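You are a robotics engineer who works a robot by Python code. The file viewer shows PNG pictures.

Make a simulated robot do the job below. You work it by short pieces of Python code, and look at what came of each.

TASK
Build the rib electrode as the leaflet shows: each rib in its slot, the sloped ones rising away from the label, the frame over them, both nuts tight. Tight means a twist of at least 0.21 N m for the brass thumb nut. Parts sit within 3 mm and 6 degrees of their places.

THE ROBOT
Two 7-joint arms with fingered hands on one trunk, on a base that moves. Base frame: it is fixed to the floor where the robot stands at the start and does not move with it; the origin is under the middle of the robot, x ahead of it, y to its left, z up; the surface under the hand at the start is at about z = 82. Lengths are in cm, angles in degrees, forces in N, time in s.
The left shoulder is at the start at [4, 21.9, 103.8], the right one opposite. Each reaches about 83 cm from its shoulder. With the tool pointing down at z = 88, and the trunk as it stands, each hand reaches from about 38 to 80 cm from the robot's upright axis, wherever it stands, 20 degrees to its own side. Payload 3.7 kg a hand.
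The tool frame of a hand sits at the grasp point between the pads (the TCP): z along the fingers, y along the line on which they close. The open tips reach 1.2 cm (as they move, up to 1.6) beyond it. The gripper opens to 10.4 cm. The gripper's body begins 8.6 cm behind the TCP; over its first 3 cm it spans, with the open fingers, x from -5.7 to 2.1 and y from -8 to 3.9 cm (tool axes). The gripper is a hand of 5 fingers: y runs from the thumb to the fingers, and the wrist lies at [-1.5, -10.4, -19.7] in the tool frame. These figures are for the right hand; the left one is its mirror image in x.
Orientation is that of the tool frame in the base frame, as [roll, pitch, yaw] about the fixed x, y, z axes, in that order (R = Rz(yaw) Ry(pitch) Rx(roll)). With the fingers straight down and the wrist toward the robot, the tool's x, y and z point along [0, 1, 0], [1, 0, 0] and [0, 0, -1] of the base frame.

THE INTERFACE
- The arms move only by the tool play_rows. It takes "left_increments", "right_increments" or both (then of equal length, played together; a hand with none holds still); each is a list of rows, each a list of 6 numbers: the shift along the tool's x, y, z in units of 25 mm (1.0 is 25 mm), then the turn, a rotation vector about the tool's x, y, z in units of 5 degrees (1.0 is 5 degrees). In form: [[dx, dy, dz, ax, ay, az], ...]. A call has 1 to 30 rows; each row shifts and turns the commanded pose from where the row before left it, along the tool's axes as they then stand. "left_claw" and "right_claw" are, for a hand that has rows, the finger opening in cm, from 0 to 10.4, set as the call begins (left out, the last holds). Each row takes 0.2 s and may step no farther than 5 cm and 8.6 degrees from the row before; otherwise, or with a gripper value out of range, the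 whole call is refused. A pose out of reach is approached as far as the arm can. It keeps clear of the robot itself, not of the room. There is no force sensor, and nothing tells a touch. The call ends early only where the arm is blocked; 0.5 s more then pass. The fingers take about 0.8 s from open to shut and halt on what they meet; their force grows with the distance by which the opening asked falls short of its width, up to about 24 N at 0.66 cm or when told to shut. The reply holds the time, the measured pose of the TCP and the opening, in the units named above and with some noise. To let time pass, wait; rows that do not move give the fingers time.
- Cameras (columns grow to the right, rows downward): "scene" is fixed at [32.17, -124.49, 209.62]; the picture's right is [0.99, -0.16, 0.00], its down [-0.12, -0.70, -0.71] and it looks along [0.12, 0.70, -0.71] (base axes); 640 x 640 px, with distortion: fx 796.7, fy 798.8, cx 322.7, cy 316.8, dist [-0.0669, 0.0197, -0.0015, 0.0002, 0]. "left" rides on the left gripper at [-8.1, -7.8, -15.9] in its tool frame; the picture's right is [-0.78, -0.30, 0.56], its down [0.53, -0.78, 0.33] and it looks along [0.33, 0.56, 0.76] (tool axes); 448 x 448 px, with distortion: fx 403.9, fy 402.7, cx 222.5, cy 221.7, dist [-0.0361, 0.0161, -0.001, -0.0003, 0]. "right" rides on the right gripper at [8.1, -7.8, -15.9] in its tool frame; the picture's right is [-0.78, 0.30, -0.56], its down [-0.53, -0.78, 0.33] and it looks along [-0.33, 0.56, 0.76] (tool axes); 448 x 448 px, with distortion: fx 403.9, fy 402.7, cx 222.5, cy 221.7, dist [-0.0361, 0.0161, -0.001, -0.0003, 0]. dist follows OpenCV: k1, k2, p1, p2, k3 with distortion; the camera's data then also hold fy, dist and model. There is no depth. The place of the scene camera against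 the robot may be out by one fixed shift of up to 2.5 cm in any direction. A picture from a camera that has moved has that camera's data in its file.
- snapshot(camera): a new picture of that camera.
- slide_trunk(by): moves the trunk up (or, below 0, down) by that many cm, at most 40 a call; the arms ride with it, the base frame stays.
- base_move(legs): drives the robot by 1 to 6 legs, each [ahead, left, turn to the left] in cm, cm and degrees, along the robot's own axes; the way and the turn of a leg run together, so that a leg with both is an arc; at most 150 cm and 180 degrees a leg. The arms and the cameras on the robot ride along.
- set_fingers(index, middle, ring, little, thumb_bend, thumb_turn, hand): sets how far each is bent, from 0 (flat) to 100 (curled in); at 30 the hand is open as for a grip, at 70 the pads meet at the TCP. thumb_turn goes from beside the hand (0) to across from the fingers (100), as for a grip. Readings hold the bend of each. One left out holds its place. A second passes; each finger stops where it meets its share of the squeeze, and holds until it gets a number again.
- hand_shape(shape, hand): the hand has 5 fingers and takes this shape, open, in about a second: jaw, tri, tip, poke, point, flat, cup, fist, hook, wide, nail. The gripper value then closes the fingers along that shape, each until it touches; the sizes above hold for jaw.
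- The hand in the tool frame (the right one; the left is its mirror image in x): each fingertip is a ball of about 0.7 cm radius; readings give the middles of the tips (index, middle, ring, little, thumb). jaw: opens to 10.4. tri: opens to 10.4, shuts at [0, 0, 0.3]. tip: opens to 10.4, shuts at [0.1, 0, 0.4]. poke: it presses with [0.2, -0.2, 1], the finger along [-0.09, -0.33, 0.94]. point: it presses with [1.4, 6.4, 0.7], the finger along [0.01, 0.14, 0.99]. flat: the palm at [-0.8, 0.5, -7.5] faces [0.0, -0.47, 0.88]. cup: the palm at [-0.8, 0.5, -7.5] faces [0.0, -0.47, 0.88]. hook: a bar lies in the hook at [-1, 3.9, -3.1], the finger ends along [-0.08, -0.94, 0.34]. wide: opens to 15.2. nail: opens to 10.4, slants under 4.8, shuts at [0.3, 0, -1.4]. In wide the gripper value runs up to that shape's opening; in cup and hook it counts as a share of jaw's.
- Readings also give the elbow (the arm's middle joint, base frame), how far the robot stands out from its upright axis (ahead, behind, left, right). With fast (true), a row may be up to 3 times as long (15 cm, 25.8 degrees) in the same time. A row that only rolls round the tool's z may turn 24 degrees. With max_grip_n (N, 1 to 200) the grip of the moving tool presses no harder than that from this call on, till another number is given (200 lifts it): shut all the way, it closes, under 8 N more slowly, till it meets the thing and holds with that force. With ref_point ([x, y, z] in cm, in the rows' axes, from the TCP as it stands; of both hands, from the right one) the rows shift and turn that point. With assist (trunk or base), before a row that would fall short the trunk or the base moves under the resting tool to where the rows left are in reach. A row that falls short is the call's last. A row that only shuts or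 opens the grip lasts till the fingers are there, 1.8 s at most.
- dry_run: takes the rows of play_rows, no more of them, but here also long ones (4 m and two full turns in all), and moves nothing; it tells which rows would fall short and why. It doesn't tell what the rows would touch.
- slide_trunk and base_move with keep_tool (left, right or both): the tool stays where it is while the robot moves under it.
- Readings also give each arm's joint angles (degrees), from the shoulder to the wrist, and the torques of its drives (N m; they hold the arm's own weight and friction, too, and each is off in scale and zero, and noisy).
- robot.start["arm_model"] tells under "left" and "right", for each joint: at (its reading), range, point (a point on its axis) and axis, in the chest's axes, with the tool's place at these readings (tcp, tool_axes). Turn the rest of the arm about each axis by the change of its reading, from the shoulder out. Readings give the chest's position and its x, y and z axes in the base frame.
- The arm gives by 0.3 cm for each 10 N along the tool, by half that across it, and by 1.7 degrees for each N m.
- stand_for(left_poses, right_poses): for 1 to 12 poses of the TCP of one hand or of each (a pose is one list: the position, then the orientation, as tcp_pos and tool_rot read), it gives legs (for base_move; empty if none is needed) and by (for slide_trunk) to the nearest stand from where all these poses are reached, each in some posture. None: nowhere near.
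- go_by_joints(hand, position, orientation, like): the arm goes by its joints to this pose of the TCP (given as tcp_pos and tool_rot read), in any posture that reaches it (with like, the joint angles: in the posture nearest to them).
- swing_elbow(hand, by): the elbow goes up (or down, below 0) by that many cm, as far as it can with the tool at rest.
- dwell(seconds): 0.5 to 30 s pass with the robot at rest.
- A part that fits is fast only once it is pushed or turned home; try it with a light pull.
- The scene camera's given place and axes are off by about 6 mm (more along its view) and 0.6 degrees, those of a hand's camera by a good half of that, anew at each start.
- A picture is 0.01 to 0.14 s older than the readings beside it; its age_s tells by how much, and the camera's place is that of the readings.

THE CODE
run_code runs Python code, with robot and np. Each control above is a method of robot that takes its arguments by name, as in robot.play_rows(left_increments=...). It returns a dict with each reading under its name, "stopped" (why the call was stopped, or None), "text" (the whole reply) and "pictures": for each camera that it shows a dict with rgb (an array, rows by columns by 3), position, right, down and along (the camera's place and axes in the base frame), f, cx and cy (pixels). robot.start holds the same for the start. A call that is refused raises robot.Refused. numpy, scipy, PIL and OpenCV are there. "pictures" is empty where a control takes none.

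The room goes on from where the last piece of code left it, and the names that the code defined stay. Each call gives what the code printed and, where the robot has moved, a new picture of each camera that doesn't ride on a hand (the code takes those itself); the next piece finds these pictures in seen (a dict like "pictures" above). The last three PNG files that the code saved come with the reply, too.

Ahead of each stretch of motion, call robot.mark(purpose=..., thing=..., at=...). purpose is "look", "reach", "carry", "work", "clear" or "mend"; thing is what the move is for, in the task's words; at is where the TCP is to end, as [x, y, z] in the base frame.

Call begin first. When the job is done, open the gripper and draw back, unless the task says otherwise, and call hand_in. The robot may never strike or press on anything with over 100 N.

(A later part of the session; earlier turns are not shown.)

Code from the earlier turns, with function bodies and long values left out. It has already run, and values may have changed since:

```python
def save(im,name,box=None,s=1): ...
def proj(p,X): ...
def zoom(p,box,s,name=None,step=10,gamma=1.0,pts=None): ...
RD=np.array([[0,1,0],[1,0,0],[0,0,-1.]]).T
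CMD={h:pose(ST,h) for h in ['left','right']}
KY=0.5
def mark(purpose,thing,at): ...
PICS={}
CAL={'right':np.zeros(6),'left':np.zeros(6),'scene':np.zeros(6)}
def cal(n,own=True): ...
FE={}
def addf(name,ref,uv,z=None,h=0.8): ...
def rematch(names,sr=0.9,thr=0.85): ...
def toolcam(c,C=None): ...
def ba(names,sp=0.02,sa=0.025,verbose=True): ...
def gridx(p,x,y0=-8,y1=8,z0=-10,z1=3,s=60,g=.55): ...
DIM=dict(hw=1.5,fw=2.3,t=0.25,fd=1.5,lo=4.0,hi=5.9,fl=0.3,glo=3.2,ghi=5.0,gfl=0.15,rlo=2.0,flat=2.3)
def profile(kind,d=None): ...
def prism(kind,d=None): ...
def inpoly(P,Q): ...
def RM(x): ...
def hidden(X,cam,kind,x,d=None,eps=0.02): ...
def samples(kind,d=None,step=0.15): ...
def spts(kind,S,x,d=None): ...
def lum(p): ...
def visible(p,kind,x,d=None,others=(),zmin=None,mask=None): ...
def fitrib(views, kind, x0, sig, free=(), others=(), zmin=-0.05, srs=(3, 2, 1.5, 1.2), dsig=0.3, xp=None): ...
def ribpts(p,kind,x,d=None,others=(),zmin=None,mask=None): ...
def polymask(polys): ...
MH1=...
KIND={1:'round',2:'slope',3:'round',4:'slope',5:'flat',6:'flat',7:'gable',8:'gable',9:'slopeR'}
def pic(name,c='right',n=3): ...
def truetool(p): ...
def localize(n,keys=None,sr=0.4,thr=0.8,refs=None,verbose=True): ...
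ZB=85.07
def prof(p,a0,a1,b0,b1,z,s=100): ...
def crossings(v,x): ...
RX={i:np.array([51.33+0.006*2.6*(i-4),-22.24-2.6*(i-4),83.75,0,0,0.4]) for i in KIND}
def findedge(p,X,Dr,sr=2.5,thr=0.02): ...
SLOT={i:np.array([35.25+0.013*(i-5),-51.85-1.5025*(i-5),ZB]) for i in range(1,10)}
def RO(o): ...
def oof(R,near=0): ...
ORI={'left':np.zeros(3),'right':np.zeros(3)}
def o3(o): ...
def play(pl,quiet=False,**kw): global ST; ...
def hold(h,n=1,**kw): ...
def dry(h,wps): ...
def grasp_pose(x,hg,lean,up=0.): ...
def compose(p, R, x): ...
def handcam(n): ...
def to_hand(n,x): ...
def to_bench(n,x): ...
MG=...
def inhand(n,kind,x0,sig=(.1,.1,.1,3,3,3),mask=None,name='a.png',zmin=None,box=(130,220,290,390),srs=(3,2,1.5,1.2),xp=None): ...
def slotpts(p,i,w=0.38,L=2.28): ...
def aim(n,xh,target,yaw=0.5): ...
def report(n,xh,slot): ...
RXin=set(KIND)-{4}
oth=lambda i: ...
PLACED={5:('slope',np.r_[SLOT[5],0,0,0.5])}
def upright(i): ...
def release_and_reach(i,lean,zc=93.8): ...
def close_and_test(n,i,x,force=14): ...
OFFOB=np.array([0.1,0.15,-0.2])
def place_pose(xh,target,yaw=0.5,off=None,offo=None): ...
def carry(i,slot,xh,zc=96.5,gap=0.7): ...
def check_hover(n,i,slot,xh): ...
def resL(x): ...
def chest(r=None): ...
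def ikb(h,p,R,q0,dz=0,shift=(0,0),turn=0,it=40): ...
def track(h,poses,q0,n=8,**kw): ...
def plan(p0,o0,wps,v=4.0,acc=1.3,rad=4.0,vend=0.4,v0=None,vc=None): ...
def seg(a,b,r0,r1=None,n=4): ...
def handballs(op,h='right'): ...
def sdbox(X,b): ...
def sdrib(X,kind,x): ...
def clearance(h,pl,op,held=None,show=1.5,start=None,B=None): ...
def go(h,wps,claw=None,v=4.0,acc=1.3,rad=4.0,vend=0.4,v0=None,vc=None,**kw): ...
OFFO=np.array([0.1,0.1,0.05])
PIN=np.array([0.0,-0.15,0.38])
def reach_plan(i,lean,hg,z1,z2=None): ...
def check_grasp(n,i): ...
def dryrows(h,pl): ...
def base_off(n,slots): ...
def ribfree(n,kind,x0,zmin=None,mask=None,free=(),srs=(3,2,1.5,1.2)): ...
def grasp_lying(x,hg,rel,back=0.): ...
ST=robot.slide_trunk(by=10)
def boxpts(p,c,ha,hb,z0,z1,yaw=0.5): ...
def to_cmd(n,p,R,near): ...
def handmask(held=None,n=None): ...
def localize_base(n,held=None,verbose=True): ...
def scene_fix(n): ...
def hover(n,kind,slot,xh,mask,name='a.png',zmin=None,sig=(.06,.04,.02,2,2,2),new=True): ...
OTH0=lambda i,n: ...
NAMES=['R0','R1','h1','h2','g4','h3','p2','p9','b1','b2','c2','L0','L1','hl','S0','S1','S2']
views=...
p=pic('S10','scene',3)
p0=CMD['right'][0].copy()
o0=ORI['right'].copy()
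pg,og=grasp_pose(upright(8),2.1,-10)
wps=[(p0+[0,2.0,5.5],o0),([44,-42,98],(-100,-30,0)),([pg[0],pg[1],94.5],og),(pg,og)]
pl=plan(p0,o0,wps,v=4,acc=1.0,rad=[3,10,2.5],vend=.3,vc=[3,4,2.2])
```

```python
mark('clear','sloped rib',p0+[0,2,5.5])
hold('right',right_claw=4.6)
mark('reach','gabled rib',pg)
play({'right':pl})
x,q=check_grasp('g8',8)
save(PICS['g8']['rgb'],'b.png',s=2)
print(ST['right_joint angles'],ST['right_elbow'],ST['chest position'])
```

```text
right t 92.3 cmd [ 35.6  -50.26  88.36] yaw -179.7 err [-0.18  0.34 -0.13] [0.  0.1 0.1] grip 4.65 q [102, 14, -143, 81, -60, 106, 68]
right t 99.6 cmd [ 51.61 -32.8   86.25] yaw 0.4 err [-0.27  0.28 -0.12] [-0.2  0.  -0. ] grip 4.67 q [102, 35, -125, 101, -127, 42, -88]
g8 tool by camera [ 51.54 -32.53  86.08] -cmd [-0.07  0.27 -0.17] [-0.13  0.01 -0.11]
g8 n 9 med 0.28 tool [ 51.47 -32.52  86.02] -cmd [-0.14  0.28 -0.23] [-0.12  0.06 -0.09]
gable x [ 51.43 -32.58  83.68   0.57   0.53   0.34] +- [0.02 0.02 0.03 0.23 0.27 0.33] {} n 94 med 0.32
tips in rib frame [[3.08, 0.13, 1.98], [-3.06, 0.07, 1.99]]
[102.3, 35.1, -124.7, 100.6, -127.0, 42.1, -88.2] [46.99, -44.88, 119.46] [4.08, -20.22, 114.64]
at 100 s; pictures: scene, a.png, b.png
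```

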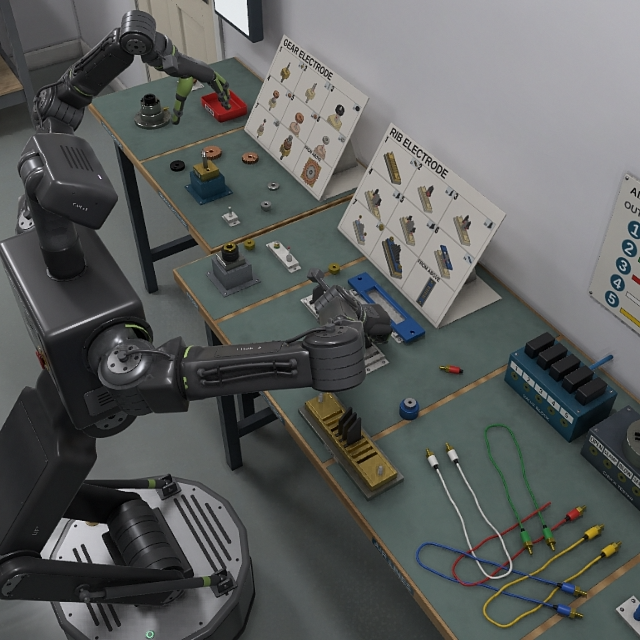

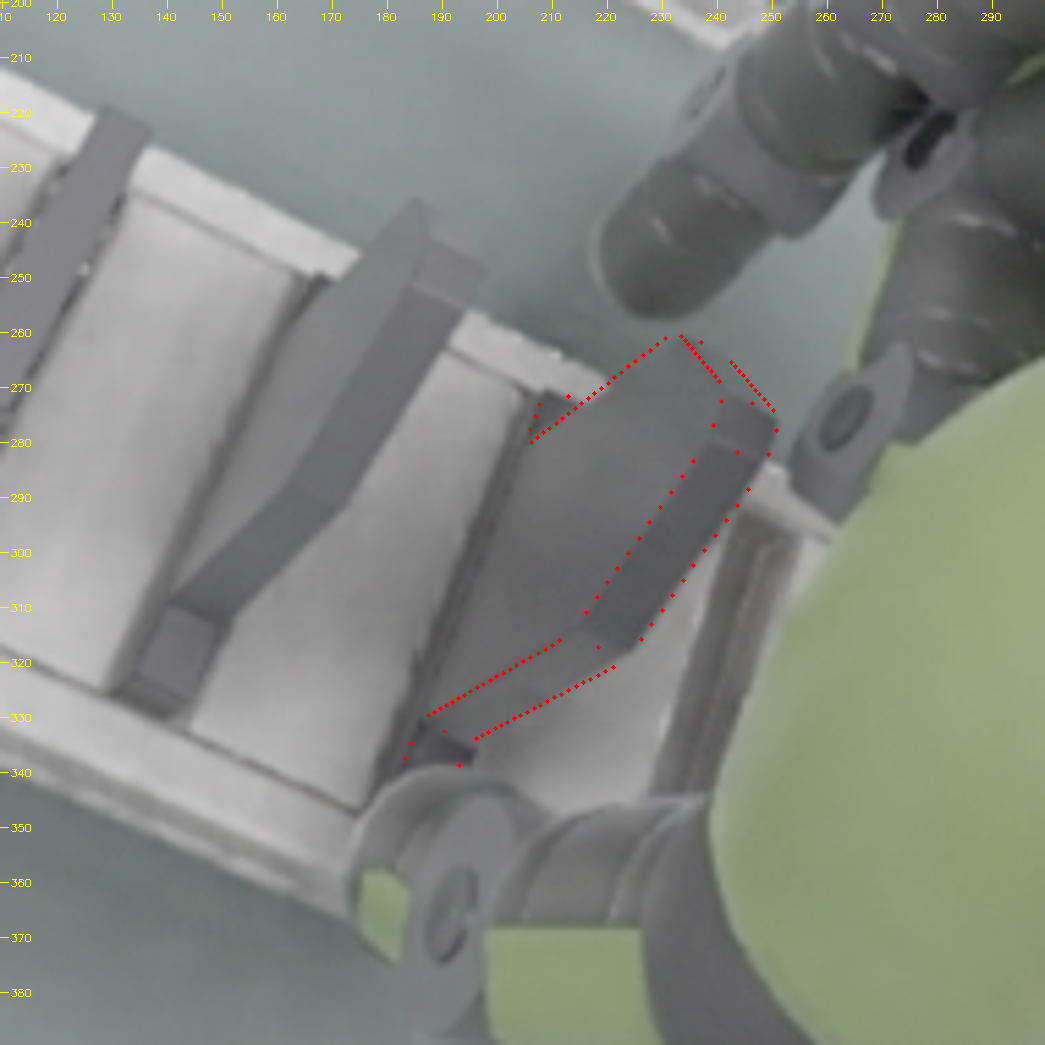

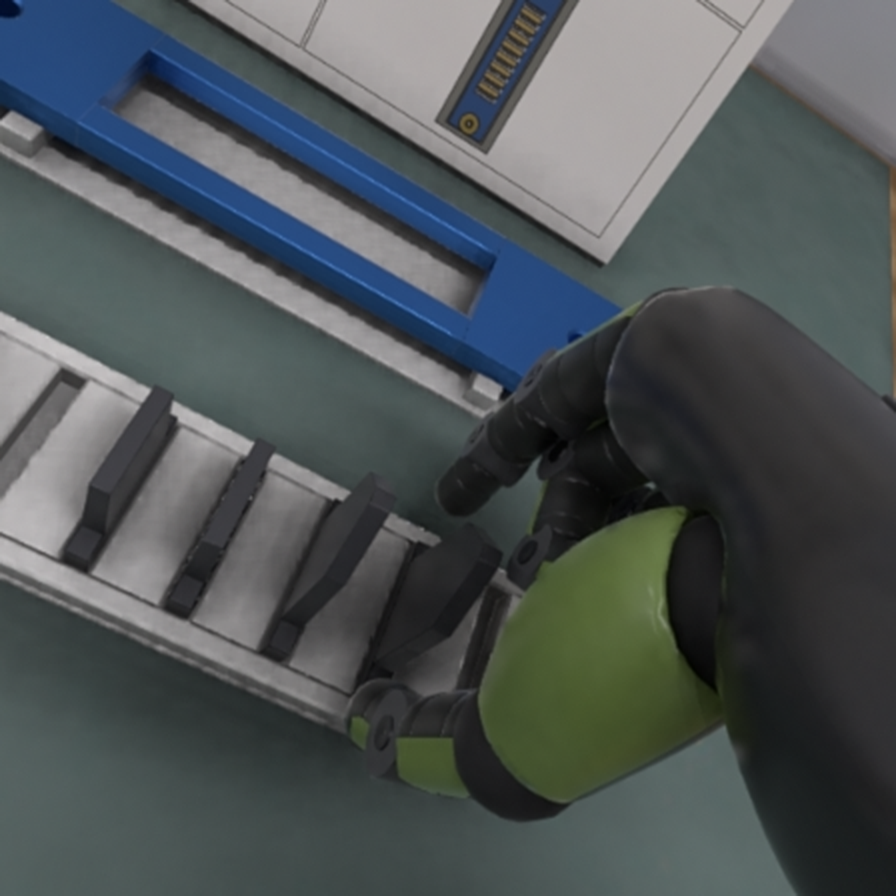

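```python
OFF=np.array([-0.12,0.26,-0.2])
play({'right':[(CMD['right'][0]+[0.04,-0.07,0.0],ORI['right'])]})
XH=close_and_test('g8',8,x,force=13)
```

```text
right t 99.8 cmd [ 51.65 -32.87  86.25] yaw 0.4 err [-0.31  0.35 -0.12] [-0.2  0.  -0. ] grip 4.67 q [102, 35, -125, 101, -127, 42, -88]
right t 101.5 cmd [ 51.65 -32.87  86.25] yaw 0.4 err [-0.22  0.29 -0.11] [-0.2  0.  -0. ] grip 2.43 q [102, 35, -125, 100, -127, 42, -88]
[0.14, 1.81, 0.4] [0.08, -1.98, 0.3]
g8a tool by camera [ 51.54 -32.68  86.15] -cmd [-0.11  0.19 -0.1 ] [-0.26  0.09  0.01]
g8a n 10 med 0.33 tool [ 51.54 -32.56  86.03] -cmd [-0.1   0.31 -0.22] [-0.19  0.1  -0.03]
expected in hand [-0.1  -0.42 -2.31 -9.4   0.18 -0.04]
gable x [-0.07 -0.44 -2.32 -9.06  0.72  0.76] +- [0.03 0.03 0.04 0.3  0.35 0.5 ] {} n 69 med 0.23
tips in rib frame [[1.86, 0.24, 2.0], [-1.93, 0.22, 2.05]]
at 102 s; pictures: scene, a.png
```

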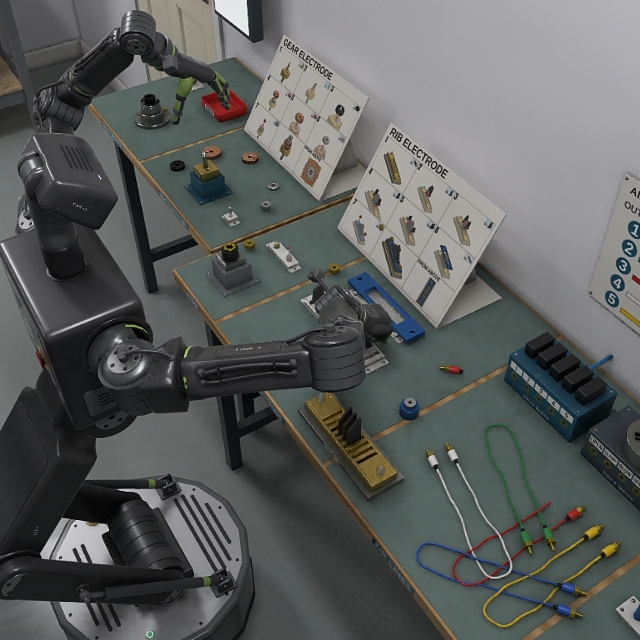

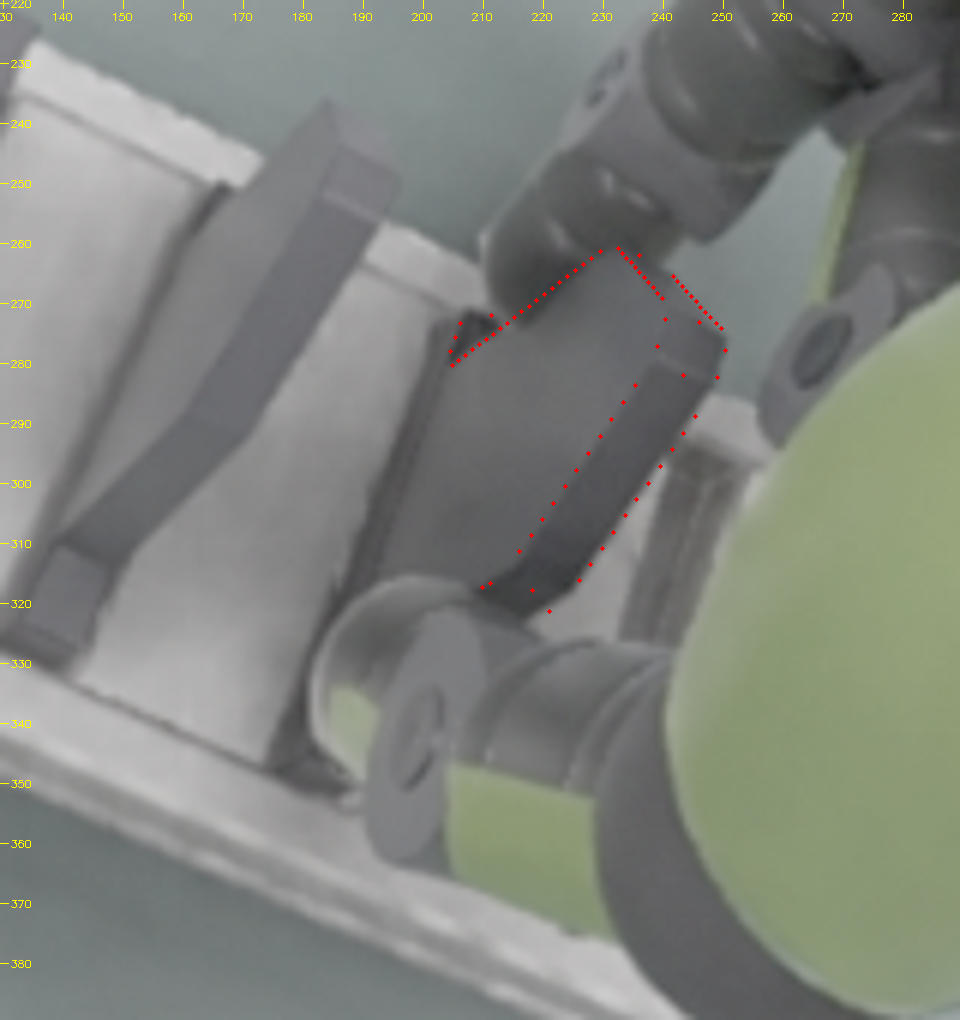

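```python
for n in ['g4','g4b','g4c','b2','p2b','g2a','c2','p9','g9a','c9','g8','g8a']:
    f=PICS[n]['st']['right_fingertips']; print(n,f[0],f[4],PICS[n]['st']['right_grip_width'],oof(PICS[n]['cmd'][1]).round(1),PICS[n]['cmd'][0].round(2))
for n,i in [('g4',4),('g4c',4),('g2a',2),('g9a',9),('g8a',8)]:
    try:
        xh0=to_hand(n,RX[i]); xh=inhand(n,KIND[i],xh0,zmin=-.05,sig=(.1,.1,.05,3,3,3),name=None)
        ft=np.array(PICS[n]['st']['right_fingertips'])[[0,4]]@RD.T; print(n,'tips in rib frame',((ft-xh[:3])@RM(xh)).round(2).tolist())
    except Exception as e: print(n,e)
hc=handcam('g8a'); ft=np.array(ST['right_fingertips'])[[0,4]]@RD.T
def ballring(p,c,r,n=40):
    d=c-p['position']; d/=np.linalg.norm(d); u=np.cross(d,[0,0,1.]); u/=np.linalg.norm(u); v=np.cross(d,u); t=np.linspace(0,2*np.pi,n)
    return proj(p,c+r*(np.outer(np.cos(t),u)+np.outer(np.sin(t),v)))
zoom(hc,(160,230,280,370),7,'a.png',gamma=.45,pts=np.vstack([ballring(hc,ft[0],.7),ballring(hc,ft[1],.7)]))
```

```text
g4 [-0.02, 1.78, 0.39] [0.07, -2.11, 0.3] 2.45 [ 0. -0.  0.] [ 51.5  -22.32  87.75]
g4b [-0.07, 1.66, 0.47] [0.0, -2.05, 0.33] 2.37 [ -0.1 -10.6 -12.9] [ 50.99 -22.31  87.16]
g4c [-0.07, 1.66, 0.47] [0.0, -2.05, 0.33] 2.36 [ -0.1 -10.6 -12.9] [ 50.99 -22.31  87.76]
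b2 [-0.07, 1.66, 0.47] [0.0, -2.05, 0.33] 2.23 [  0.5 -11.9  -0.8] [ 35.48 -52.03  90.7 ]
p2b [0.03, 3.24, 0.37] [0.06, -3.23, 0.29] 4.9 [  0.8 -10.5   0.2] [ 51.32 -17.25  86.78]
g2a [0.03, 1.71, 0.42] [-0.02, -2.09, 0.36] 2.53 [  0.8 -10.5   0.2] [ 51.32 -17.2   86.78]
c2 [0.17, 0.35, 0.38] [-0.09, -0.36, 0.27] 0.0 [ -0.5 -10.2   0.2] [ 35.44 -53.54  89.9 ]
p9 [-0.02, 3.09, 0.36] [0.1, -3.2, 0.25] 4.8 [0.4 5.  0.3] [ 51.59 -35.31  87.24]
g9a [0.11, 1.9, 0.45] [0.04, -2.08, 0.25] 2.49 [0.4 5.  0.3] [ 51.59 -35.31  87.24]
c9 [-0.04, 1.71, 0.39] [0.04, -2.08, 0.25] 2.32 [179.2   4.8  -1.2] [ 35.2  -53.36  97.6 ]
g8 [-0.02, 3.06, 0.37] [-0.07, -3.08, 0.33] 4.67 [  0.4 -10.2   0.2] [ 51.61 -32.8   86.25]
g8a [0.14, 1.81, 0.4] [0.08, -1.98, 0.3] 2.43 [  0.4 -10.2   0.2] [ 51.65 -32.87  86.25]
slope x [-0.17  0.07 -3.88  0.24  0.11  1.28] +- [0.02 0.02 0.04 0.27 0.34 0.4 ] {} n 86 med 0.25
g4 tips in rib frame [[1.94, -0.12, 3.5], [-1.95, 0.06, 3.58]]
slope x [-0.44 -0.56 -3.83 -8.12  8.38 -0.64] +- [0.04 0.03 0.05 0.32 0.69 0.29] {} n 83 med 0.19
g4c tips in rib frame [[1.58, 0.01, 3.66], [-2.11, 0.06, 3.27]]
slope x [ -0.17  -0.41  -2.95 -10.64  -0.99   0.76] +- [0.03 0.02 0.05 0.16 0.31 0.3 ] {} n 85 med 0.13
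g2a tips in rib frame [[1.93, -0.06, 2.54], [-1.87, -0.07, 2.66]]
slopeR x [-0.16  0.32 -3.24  5.84  2.33  0.15] +- [0.03 0.02 0.04 0.27 0.25 0.34] {} n 75 med 0.13
g9a tips in rib frame [[1.95, 0.07, 2.87], [-2.04, 0.03, 2.92]]
gable x [-0.08 -0.44 -2.3  -9.13  0.72  0.84] +- [0.03 0.03 0.05 0.31 0.35 0.51] {} n 69 med 0.23
g8a tips in rib frame [[1.87, 0.24, 1.99], [-1.92, 0.22, 2.03]]
at 102 s; pictures: a.png
```

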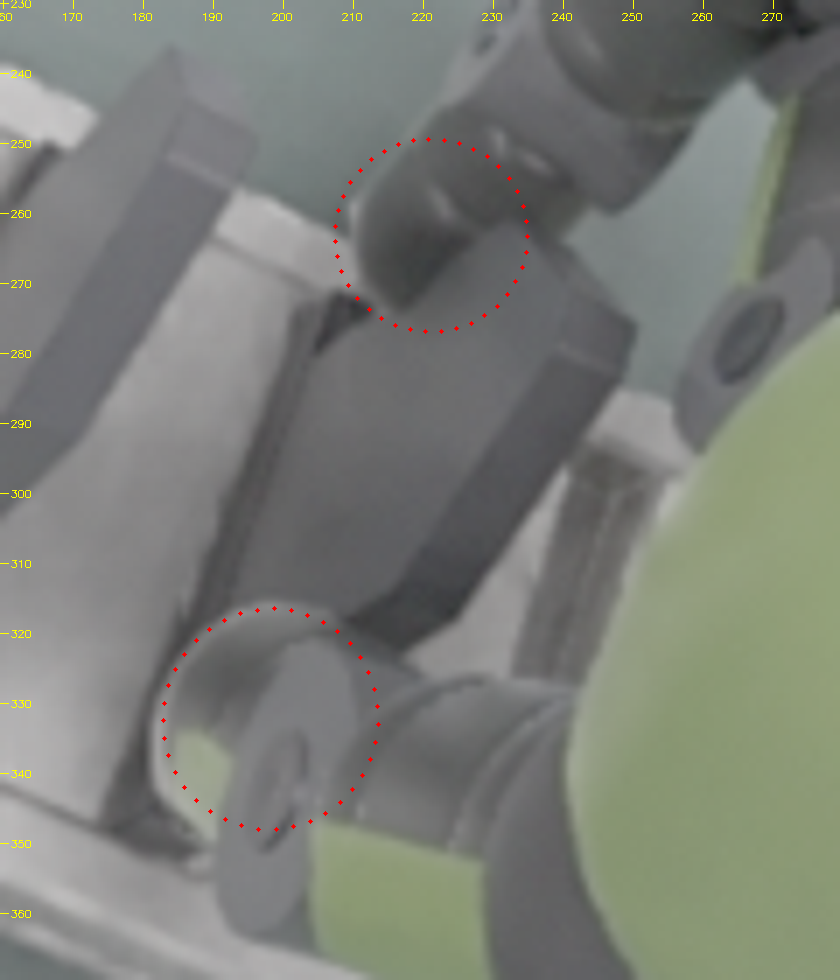

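```python
OFFB=np.array([-0.12,0.26,-0.2]); OFFOB=np.array([0.,0.1,0.])
def carry_plan(slot,xh,zl,via,zs,side,hov=0.75,v=4,lift=None):
    p0=CMD['right'][0]; o0=ORI['right']
    ph,oh=place_pose(xh,SLOT[slot]+[0,0,DIM['fd']+hov])
    wps=[([p0[0],p0[1],zl],o0)]+[(q,(o0+oh)/2) for q in via]+[([ph[0],ph[1]+side,zs],oh),(ph,oh)]
    return plan(p0,o0,wps,v=v,acc=1.0,rad=[3]+[8]*len(via)+[2.5],vend=.3,v0=(1.2,.4),vc=[2.5]+[v]*len(via)+[1.8]),ph,oh
RXin.discard(8)
pl,ph,oh=carry_plan(7,XH,94,[[43,-51,96.5]],95.5,-0.9)
print(ph,oh)
off=lambda pl,o=OFFB:[(p+o,y) for p,y in pl]
clearance('right',off(pl),2.5,held=('gable',XH),show=2.5,start=(CMD['right'][0]+OFF,ORI['right']))
r=dryrows('right',pl)
for p,o in pl: print(p.round(1),end=' ')
```

```text
[ 35.44144984 -55.04525467  89.80619644] [-0.3117251  -9.16270646 -0.65754309]
19 rows; hand/rack 1.65 (row -1.2, part [0.0, 2.0, 0.4]); hand/rack7 1.59 (row -1.2, part [0.0, -2.0, 0.3]); hand/slot5 1.94 (row 19.8, part [0.0, -2.0, 0.3]); hand/slot6 0.49 (row 19.8, part [0.0, -2.0, 0.3]); rib/table 0.30 (row -1.2, part [-0.8, 2.1, 3.7]); rib/plate 2.47 (row 19.8, part [-0.9, -2.0, 3.7]); rib/brass 0.75 (row 19.8, part [-0.9, -2.0, 3.7]); rib/rack -1.06 (row -1.2, part [-0.9, 1.3, 3.7]); rib/rack7 2.05 (row -1.2, part [-0.4, 1.8, 3.8]); rib/slot5 1.03 (row 13.3, part [-0.6, -2.3, 3.7]); rib/slot6 0.35 (row 14.1, part [-0.4, -1.5, 3.7]); rib/slot4 2.13 (row 13.1, part [-0.6, -2.3, 3.7])
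every row is in reach
[ 51.6 -32.9  86.6] [ 51.6 -32.9  87. ] [ 51.6 -32.9  87.4] [ 51.6 -32.9  88.1] [ 51.6 -32.9  89.7] [ 51.6 -33.   92.1] [ 51.  -34.3  94. ] [ 49.8 -36.7  94.5] [ 48.3 -40.   95. ] [ 46.6 -43.4  95.4] [ 45.  -46.8  95.9] [ 43.  -50.   96.2] [ 40.4 -52.6  96.1] [ 38.  -54.2  95.8] [ 36.4 -55.3  95.4] [ 35.5 -55.6  93.9] [ 35.4 -55.4  91.9] [ 35.4 -55.1  90.4] [ 35.4 -55.   89.8]
at 102 s; pictures: scene
```

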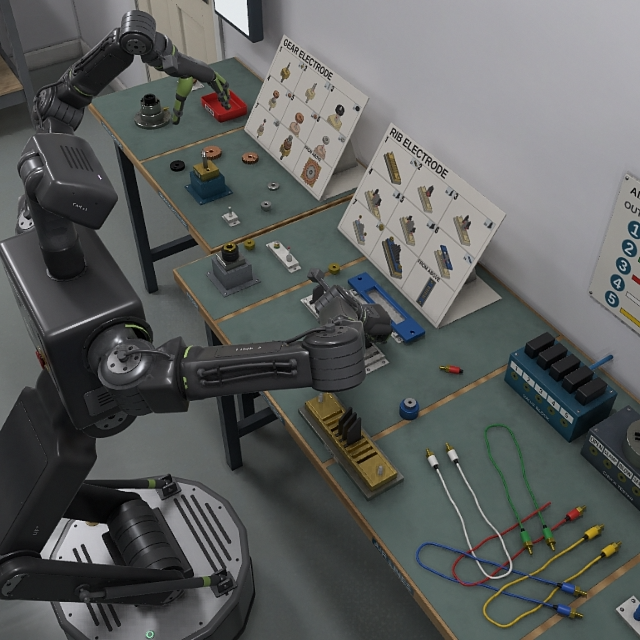

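```python
pl,ph,oh=carry_plan(7,XH,93.5,[[44.5,-56.5,95.5]],94.0,-2.0)
clearance('right',off(pl),2.5,held=('gable',XH),show=2.5,start=(CMD['right'][0]+OFF,ORI['right']))
for p,o in pl: print(p.round(1),end=' ')
```

```text
19 rows; hand/rack 1.65 (row -1.2, part [0.0, 2.0, 0.4]); hand/rack7 1.59 (row -1.2, part [0.0, -2.0, 0.3]); hand/slot5 1.94 (row 19.8, part [0.0, -2.0, 0.3]); hand/slot6 0.49 (row 19.8, part [0.0, -2.0, 0.3]); rib/table 0.30 (row -1.2, part [-0.8, 2.1, 3.7]); rib/plate 2.47 (row 19.8, part [-0.9, -2.0, 3.7]); rib/brass 0.75 (row 19.8, part [-0.9, -2.0, 3.7]); rib/rack -1.06 (row -1.2, part [-0.9, 1.3, 3.7]); rib/rack7 2.05 (row -1.2, part [-0.4, 1.8, 3.8]); rib/slot5 2.50 (row 19.8, part [-0.4, 1.3, 3.8]); rib/slot6 1.00 (row 19.8, part [-0.4, 1.3, 3.8])
[ 51.6 -32.9  86.6] [ 51.6 -32.9  87. ] [ 51.6 -32.9  87.4] [ 51.6 -32.9  88.2] [ 51.6 -32.9  89.9] [ 51.5 -33.2  92.3] [ 51.  -35.1  93.6] [ 50.1 -38.1  93.9] [ 49.  -41.8  94.3] [ 47.8 -45.4  94.6] [ 46.7 -49.1  94.9] [ 45.6 -52.8  95.2] [ 43.2 -55.8  95.2] [ 40.  -56.8  94.7] [ 37.5 -56.9  94.3] [ 35.9 -56.7  93.4] [ 35.4 -56.   91.8] [ 35.4 -55.3  90.4] [ 35.4 -55.   89.8]
at 102 s; pictures: none, as the robot has not moved
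```

```python
mark('carry','gabled rib',ph-[0,0,2.1])
play({'right':pl})
XH1=hover('a7','gable',7,XH,MG,zmin=None)
```

```text
right t 106.1 cmd [ 35.44 -55.05  89.81] yaw -0.3 err [0.   0.19 0.04] [0.  0.4 0.1] grip 2.36 q [113, 95, -124, 128, -117, 48, -134]
a7 tool by camera [ 35.58 -54.84  89.7 ] -cmd [ 0.14  0.2  -0.11] [0.07 0.3  0.21]
a7 edges [63 52  5] tool [ 35.45 -54.86  89.72] -cmd [ 0.01  0.18 -0.08] [0.07 0.33 0.16] [ 0.05  0.01 -0.01]
gable x [-0.07 -0.39 -2.32 -8.15  1.71 -1.36] +- [0.02 0.01 0.02 0.11 0.24 0.26] {} n 99 med 0.25
foot-slot [0.08 0.01 0.87] shoulder-slot [ 0.12 -0.02  2.3 ] yaw,pitch,roll [-1.4  1.5  1.1]
at 106 s; pictures: scene, a.png
```

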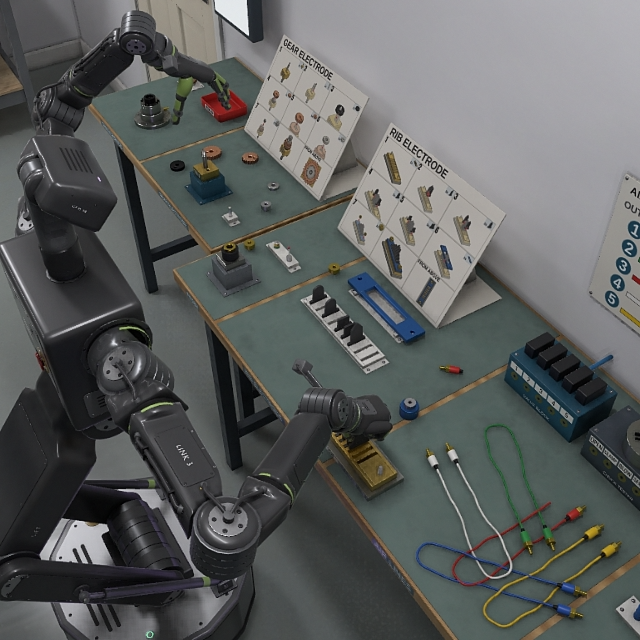

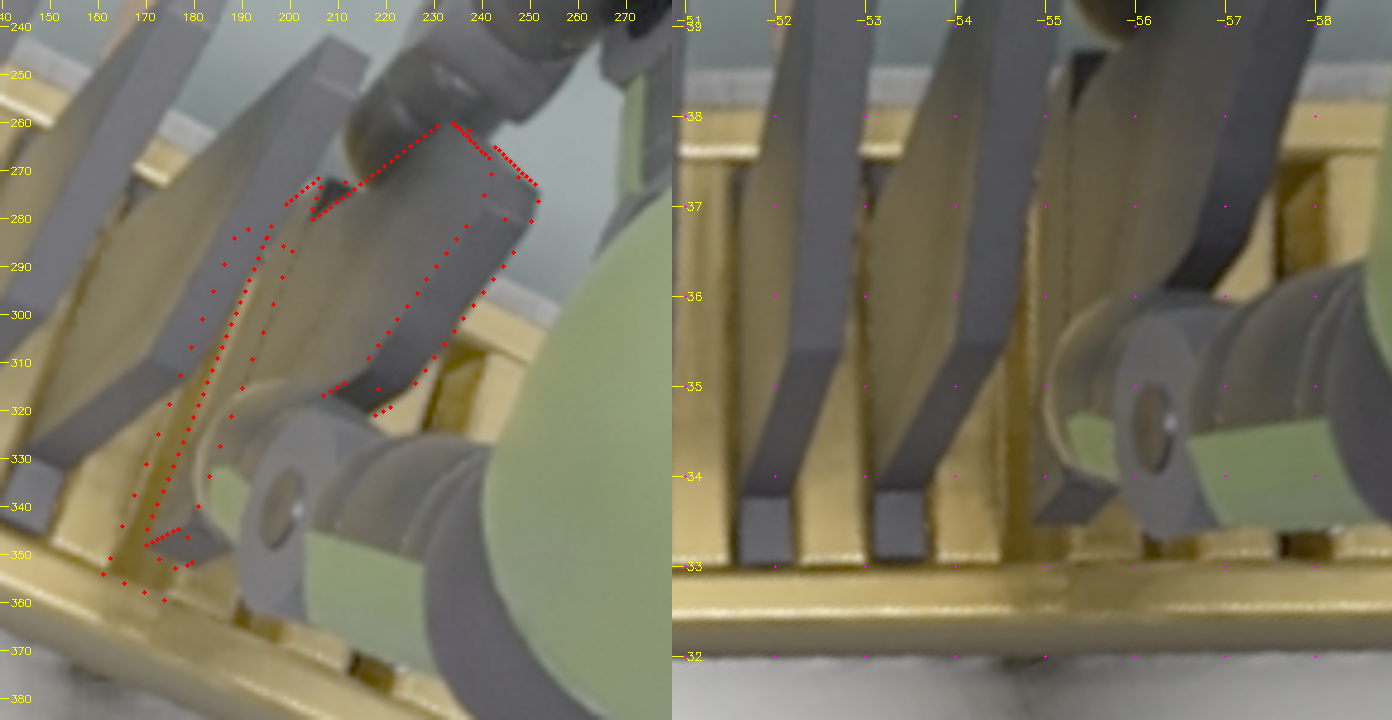

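```python
def down_to(n,xh,slot,h,rows=2,gain=0.8,d=(0,0)):
    p,o=aim(n,xh,SLOT[slot]+[d[0],d[1],DIM['fd']+h]); p0,o0=CMD['right'][0],ORI['right']
    p[:2]=p0[:2]+gain*(p[:2]-p0[:2]) if gain<1 else p[:2]
    print('move',(p-p0).round(2),(o-o0).round(2))
    w=np.linspace(0,1,rows+1)[1:]; wl=np.minimum(1,w*1.6)
    return [(np.r_[p0[:2]+(p-p0)[:2]*b,p0[2]+(p-p0)[2]*a],o0+(o-o0)*b) for a,b in zip(w,wl)]
play({'right':down_to('a7',XH1,7,0.22,gain=1)})
XH2=hover('a7b','gable',7,XH1,MG)
```

```text
move [-0.18  0.07 -0.65] [ 1.89  1.11 -1.47]
right t 106.8 cmd [ 35.26 -54.98  89.16] yaw 1.6 err [-0.1   0.3  -0.12] [ 0.2 -0.1  0.1] grip 2.36 q [112, 96, -125, 129, -121, 45, -134]
a7b tool by camera [ 35.27 -54.78  89.06] -cmd [ 0.01  0.2  -0.09] [ 0.04 -0.1   0.07]
a7b edges [63 52  6] tool [ 35.18 -54.66  89.03] -cmd [-0.08  0.32 -0.13] [ 0.05 -0.07  0.07] [ 0.05  0.02 -0.02]
gable x [-0.08 -0.43 -2.32 -8.58  1.91 -1.33] +- [0.02 0.01 0.02 0.11 0.25 0.35] {} n 85 med 0.24
foot-slot [-0.07  0.08  0.17] shoulder-slot [-0.08  0.09  1.6 ] yaw,pitch,roll [ 0.4 -0.2 -0.5]
at 107 s; pictures: scene, a.png
```

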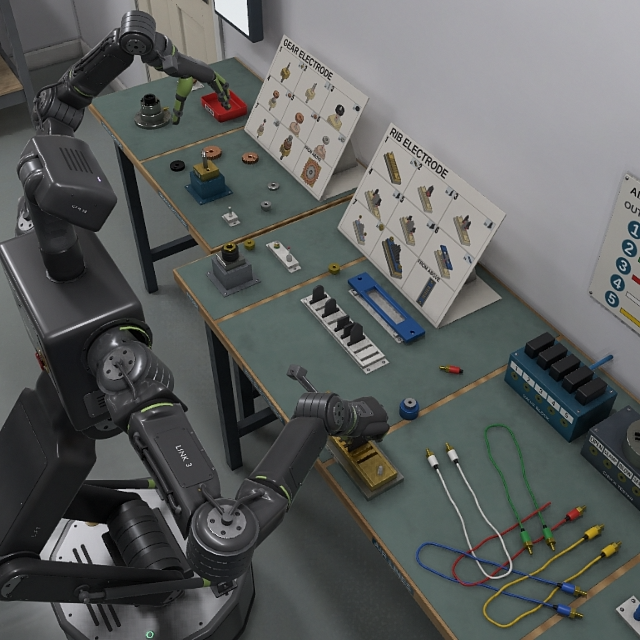

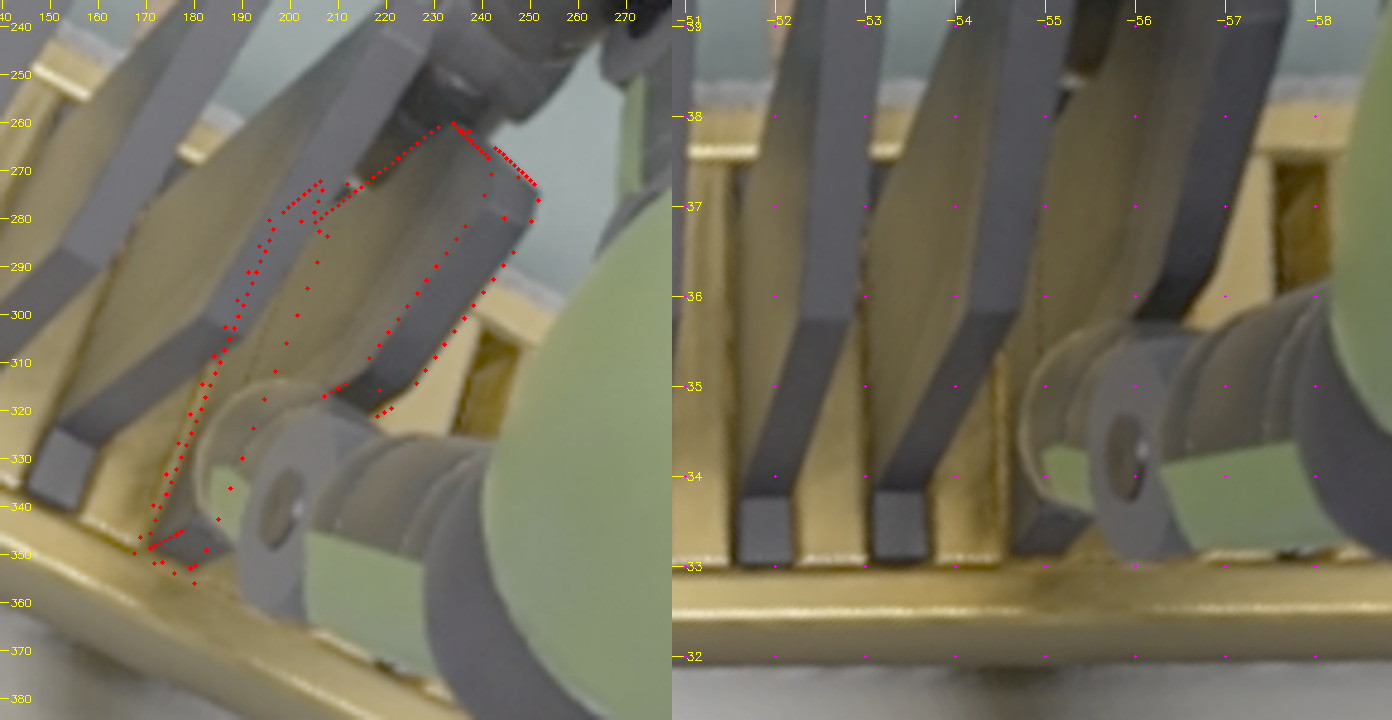

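```python
play({'right':down_to('a7b',XH2,7,-0.35,gain=0.55)})
XH3=hover('a7c','gable',7,XH2,MG,zmin=-1.0,sig=(.06,.06,.1,2,2,2))
print(ST['right_joint torques'],PICS['a7b']['st']['right_joint torques'])
```

```text
move [ 0.05 -0.06 -0.52] [ 0.04 -0.46  0.2 ]
right t 107.6 cmd [ 35.31 -55.04  88.64] yaw 1.6 err [-0.1   0.24 -0.18] [-0.   0.1 -0.1] grip 2.35 q [111, 95, -125, 128, -120, 44, -135]
a7c tool by camera [ 35.18 -54.94  88.53] -cmd [-0.13  0.1  -0.11] [-0.03  0.2   0.04]
a7c edges [63 50  6] tool [ 35.17 -54.84  88.47] -cmd [-0.14  0.2  -0.17] [-0.    0.21  0.01] [ 0.05  0.03 -0.01]
gable x [-0.03 -0.39 -2.38 -5.91  1.58 -0.39] +- [0.03 0.03 0.06 0.32 0.34 0.45] {} n 60 med 0.23
foot-slot [-0.06  0.04 -0.43] shoulder-slot [-0.07 -0.02  1.  ] yaw,pitch,roll [ 1.4 -0.1  2.6]
[4.85, -4.05, 5.51, 1.37, -0.29, -0.42, 0.03] [5.21, -3.7, 5.75, 1.31, -0.32, -0.69, 0.03]
at 108 s; pictures: scene, a.png
```

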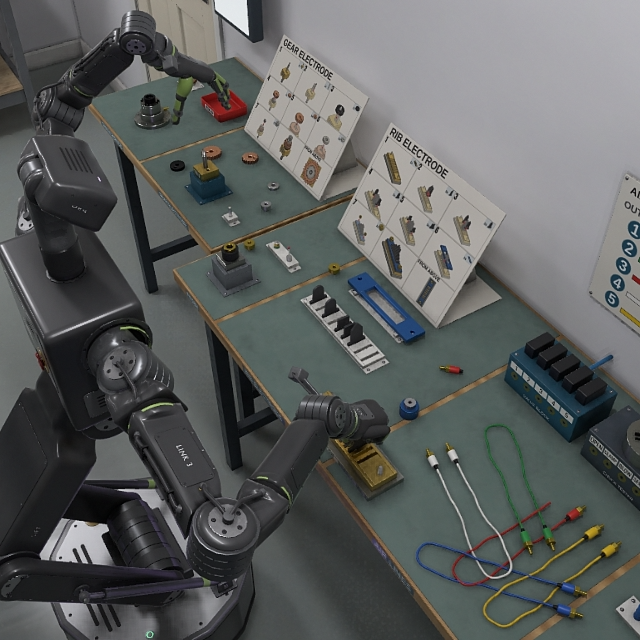

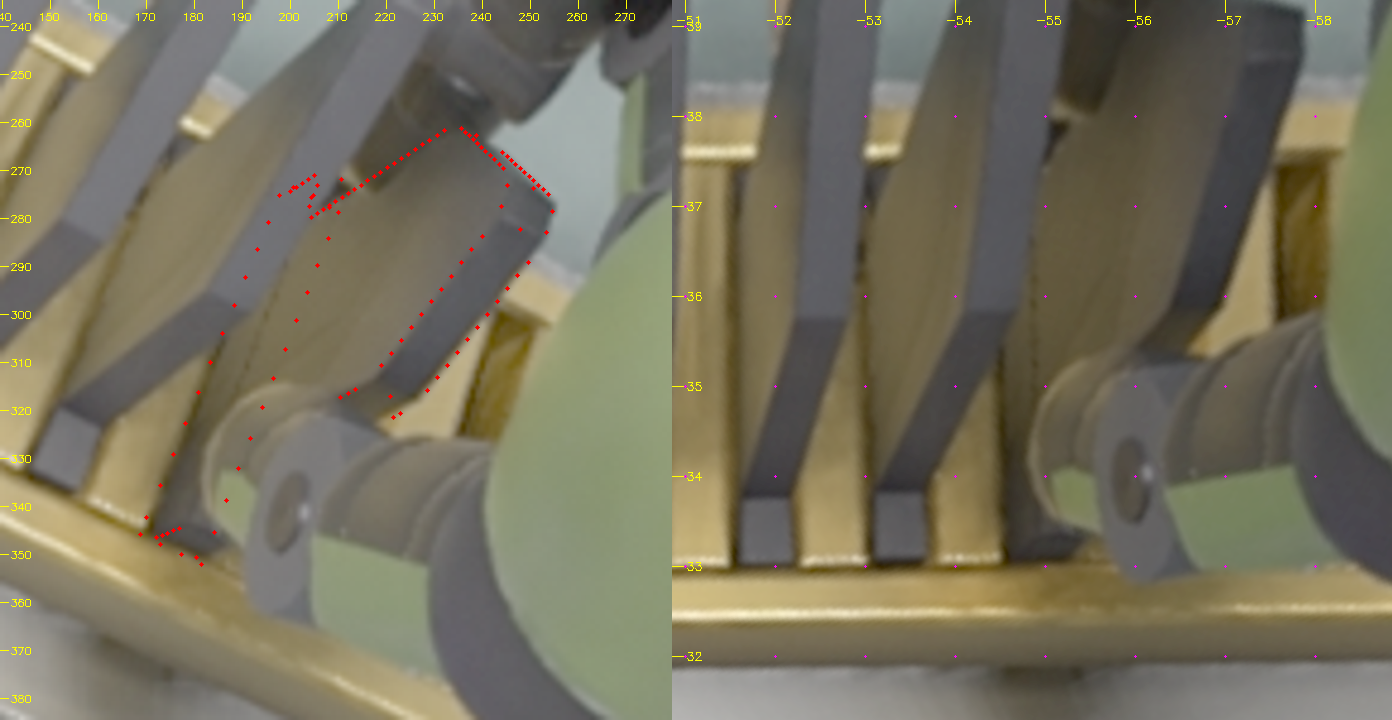

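```python
a=zoom(PICS['a7b'],(155,250,265,370),6.3,gamma=.45); b=zoom(PICS['a7c'],(155,250,265,370),6.3,gamma=.45)
save(np.hstack([a,b]),'a.png')
a=zoom(PICS['a7b'],(160,325,200,365),17,gamma=.5); b=zoom(PICS['a7c'],(160,325,200,365),17,gamma=.5)
save(np.hstack([a,b]),'b.png')
print(ST['right_fingertips'][0],ST['right_fingertips'][4],PICS['a7b']['st']['right_fingertips'][0],PICS['a7b']['st']['right_fingertips'][4])
```

```text
[-0.02, 1.79, 0.44] [-0.02, -1.93, 0.3] [-0.02, 1.79, 0.44] [0.12, -1.86, 0.31]
at 108 s; pictures: a.png, b.png
```

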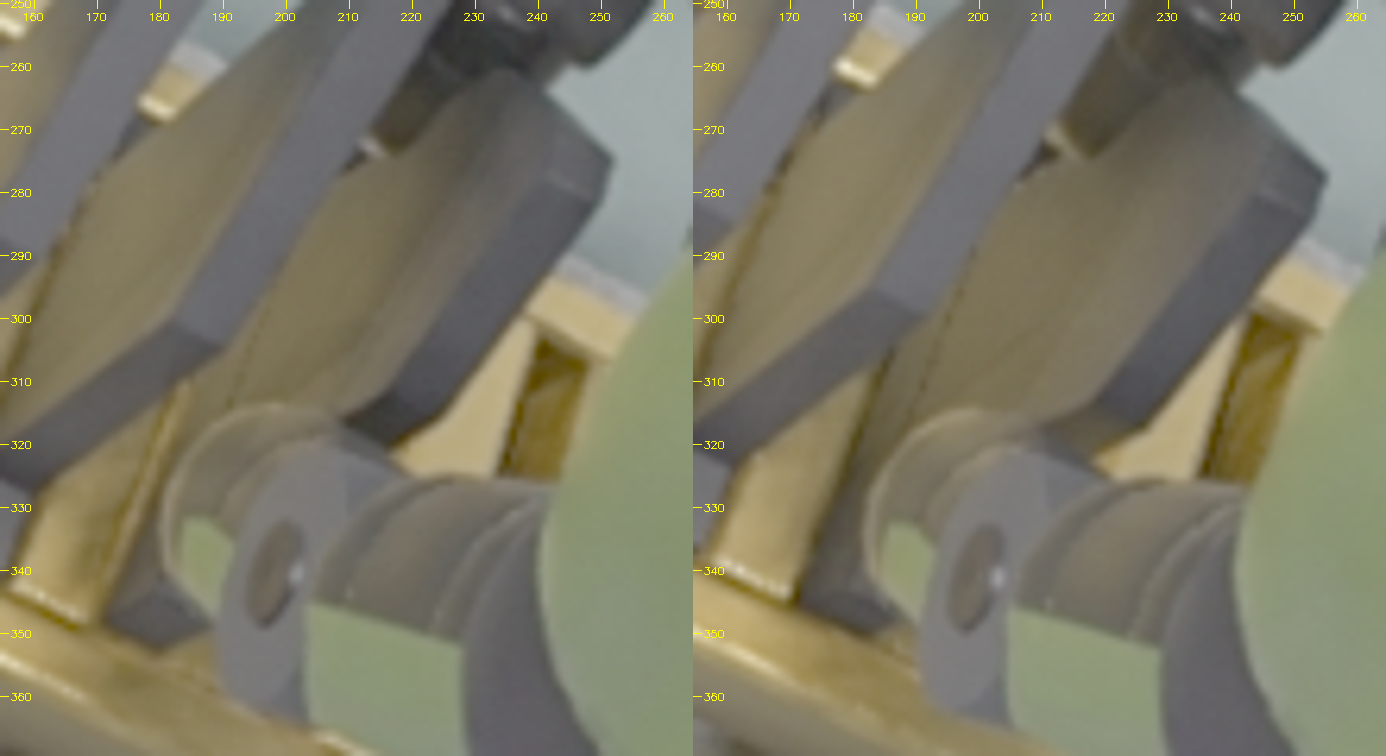

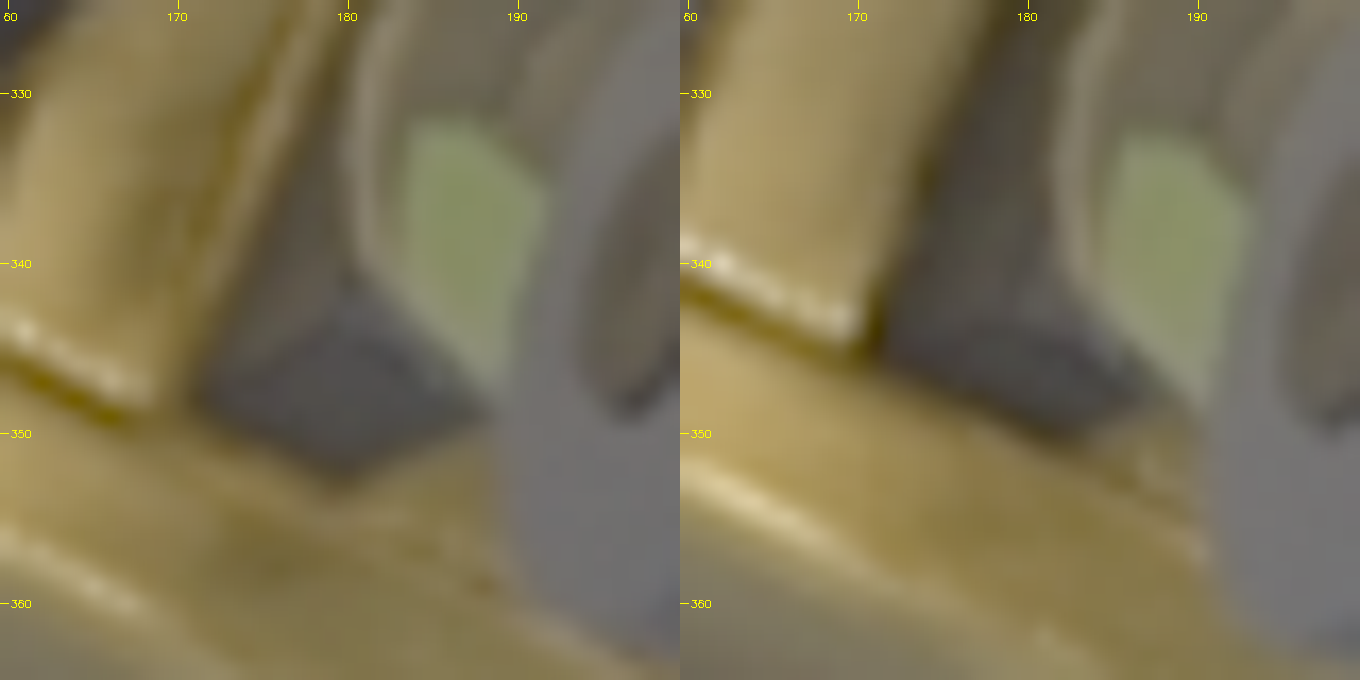

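```python
p0,o0=CMD['right'][0].copy(),ORI['right'].copy()
play({'right':[(p0+[0.04,0.0,-0.45],o0),(p0+[0.05,0.0,-0.88],o0)]})
XH4=hover('a7d','gable',7,XH3,MG,zmin=-0.1,sig=(.06,.06,.1,2,2,2))
print(ST['right_joint torques'])
```

```text
right t 109.0 cmd [ 35.36 -55.04  87.76] yaw 1.6 err [-0.1   0.23 -0.2 ] [-0.   0.1 -0.1] grip 2.35 q [110, 95, -126, 128, -122, 43, -134]
a7d tool by camera [ 35.21 -54.82  87.57] -cmd [-0.14  0.22 -0.19] [-0.1   0.16 -0.01]
a7d edges [64 45  6] tool [ 35.2  -54.85  87.61] -cmd [-0.15  0.2  -0.15] [-0.11  0.17 -0.05] [ 0.05  0.03 -0.02]
gable x [-0.01 -0.4  -2.45 -5.31  2.19 -2.04] +- [0.04 0.04 0.06 0.44 0.64 0.49] {} n 68 med 0.25
foot-slot [-0.03  0.06 -1.37] shoulder-slot [-0.01 -0.02  0.06] yaw,pitch,roll [-0.2  0.6  3.1]
[3.66, -3.19, 5.18, 1.22, -0.33, -0.2, -0.14]
at 109 s; pictures: scene, a.png
```

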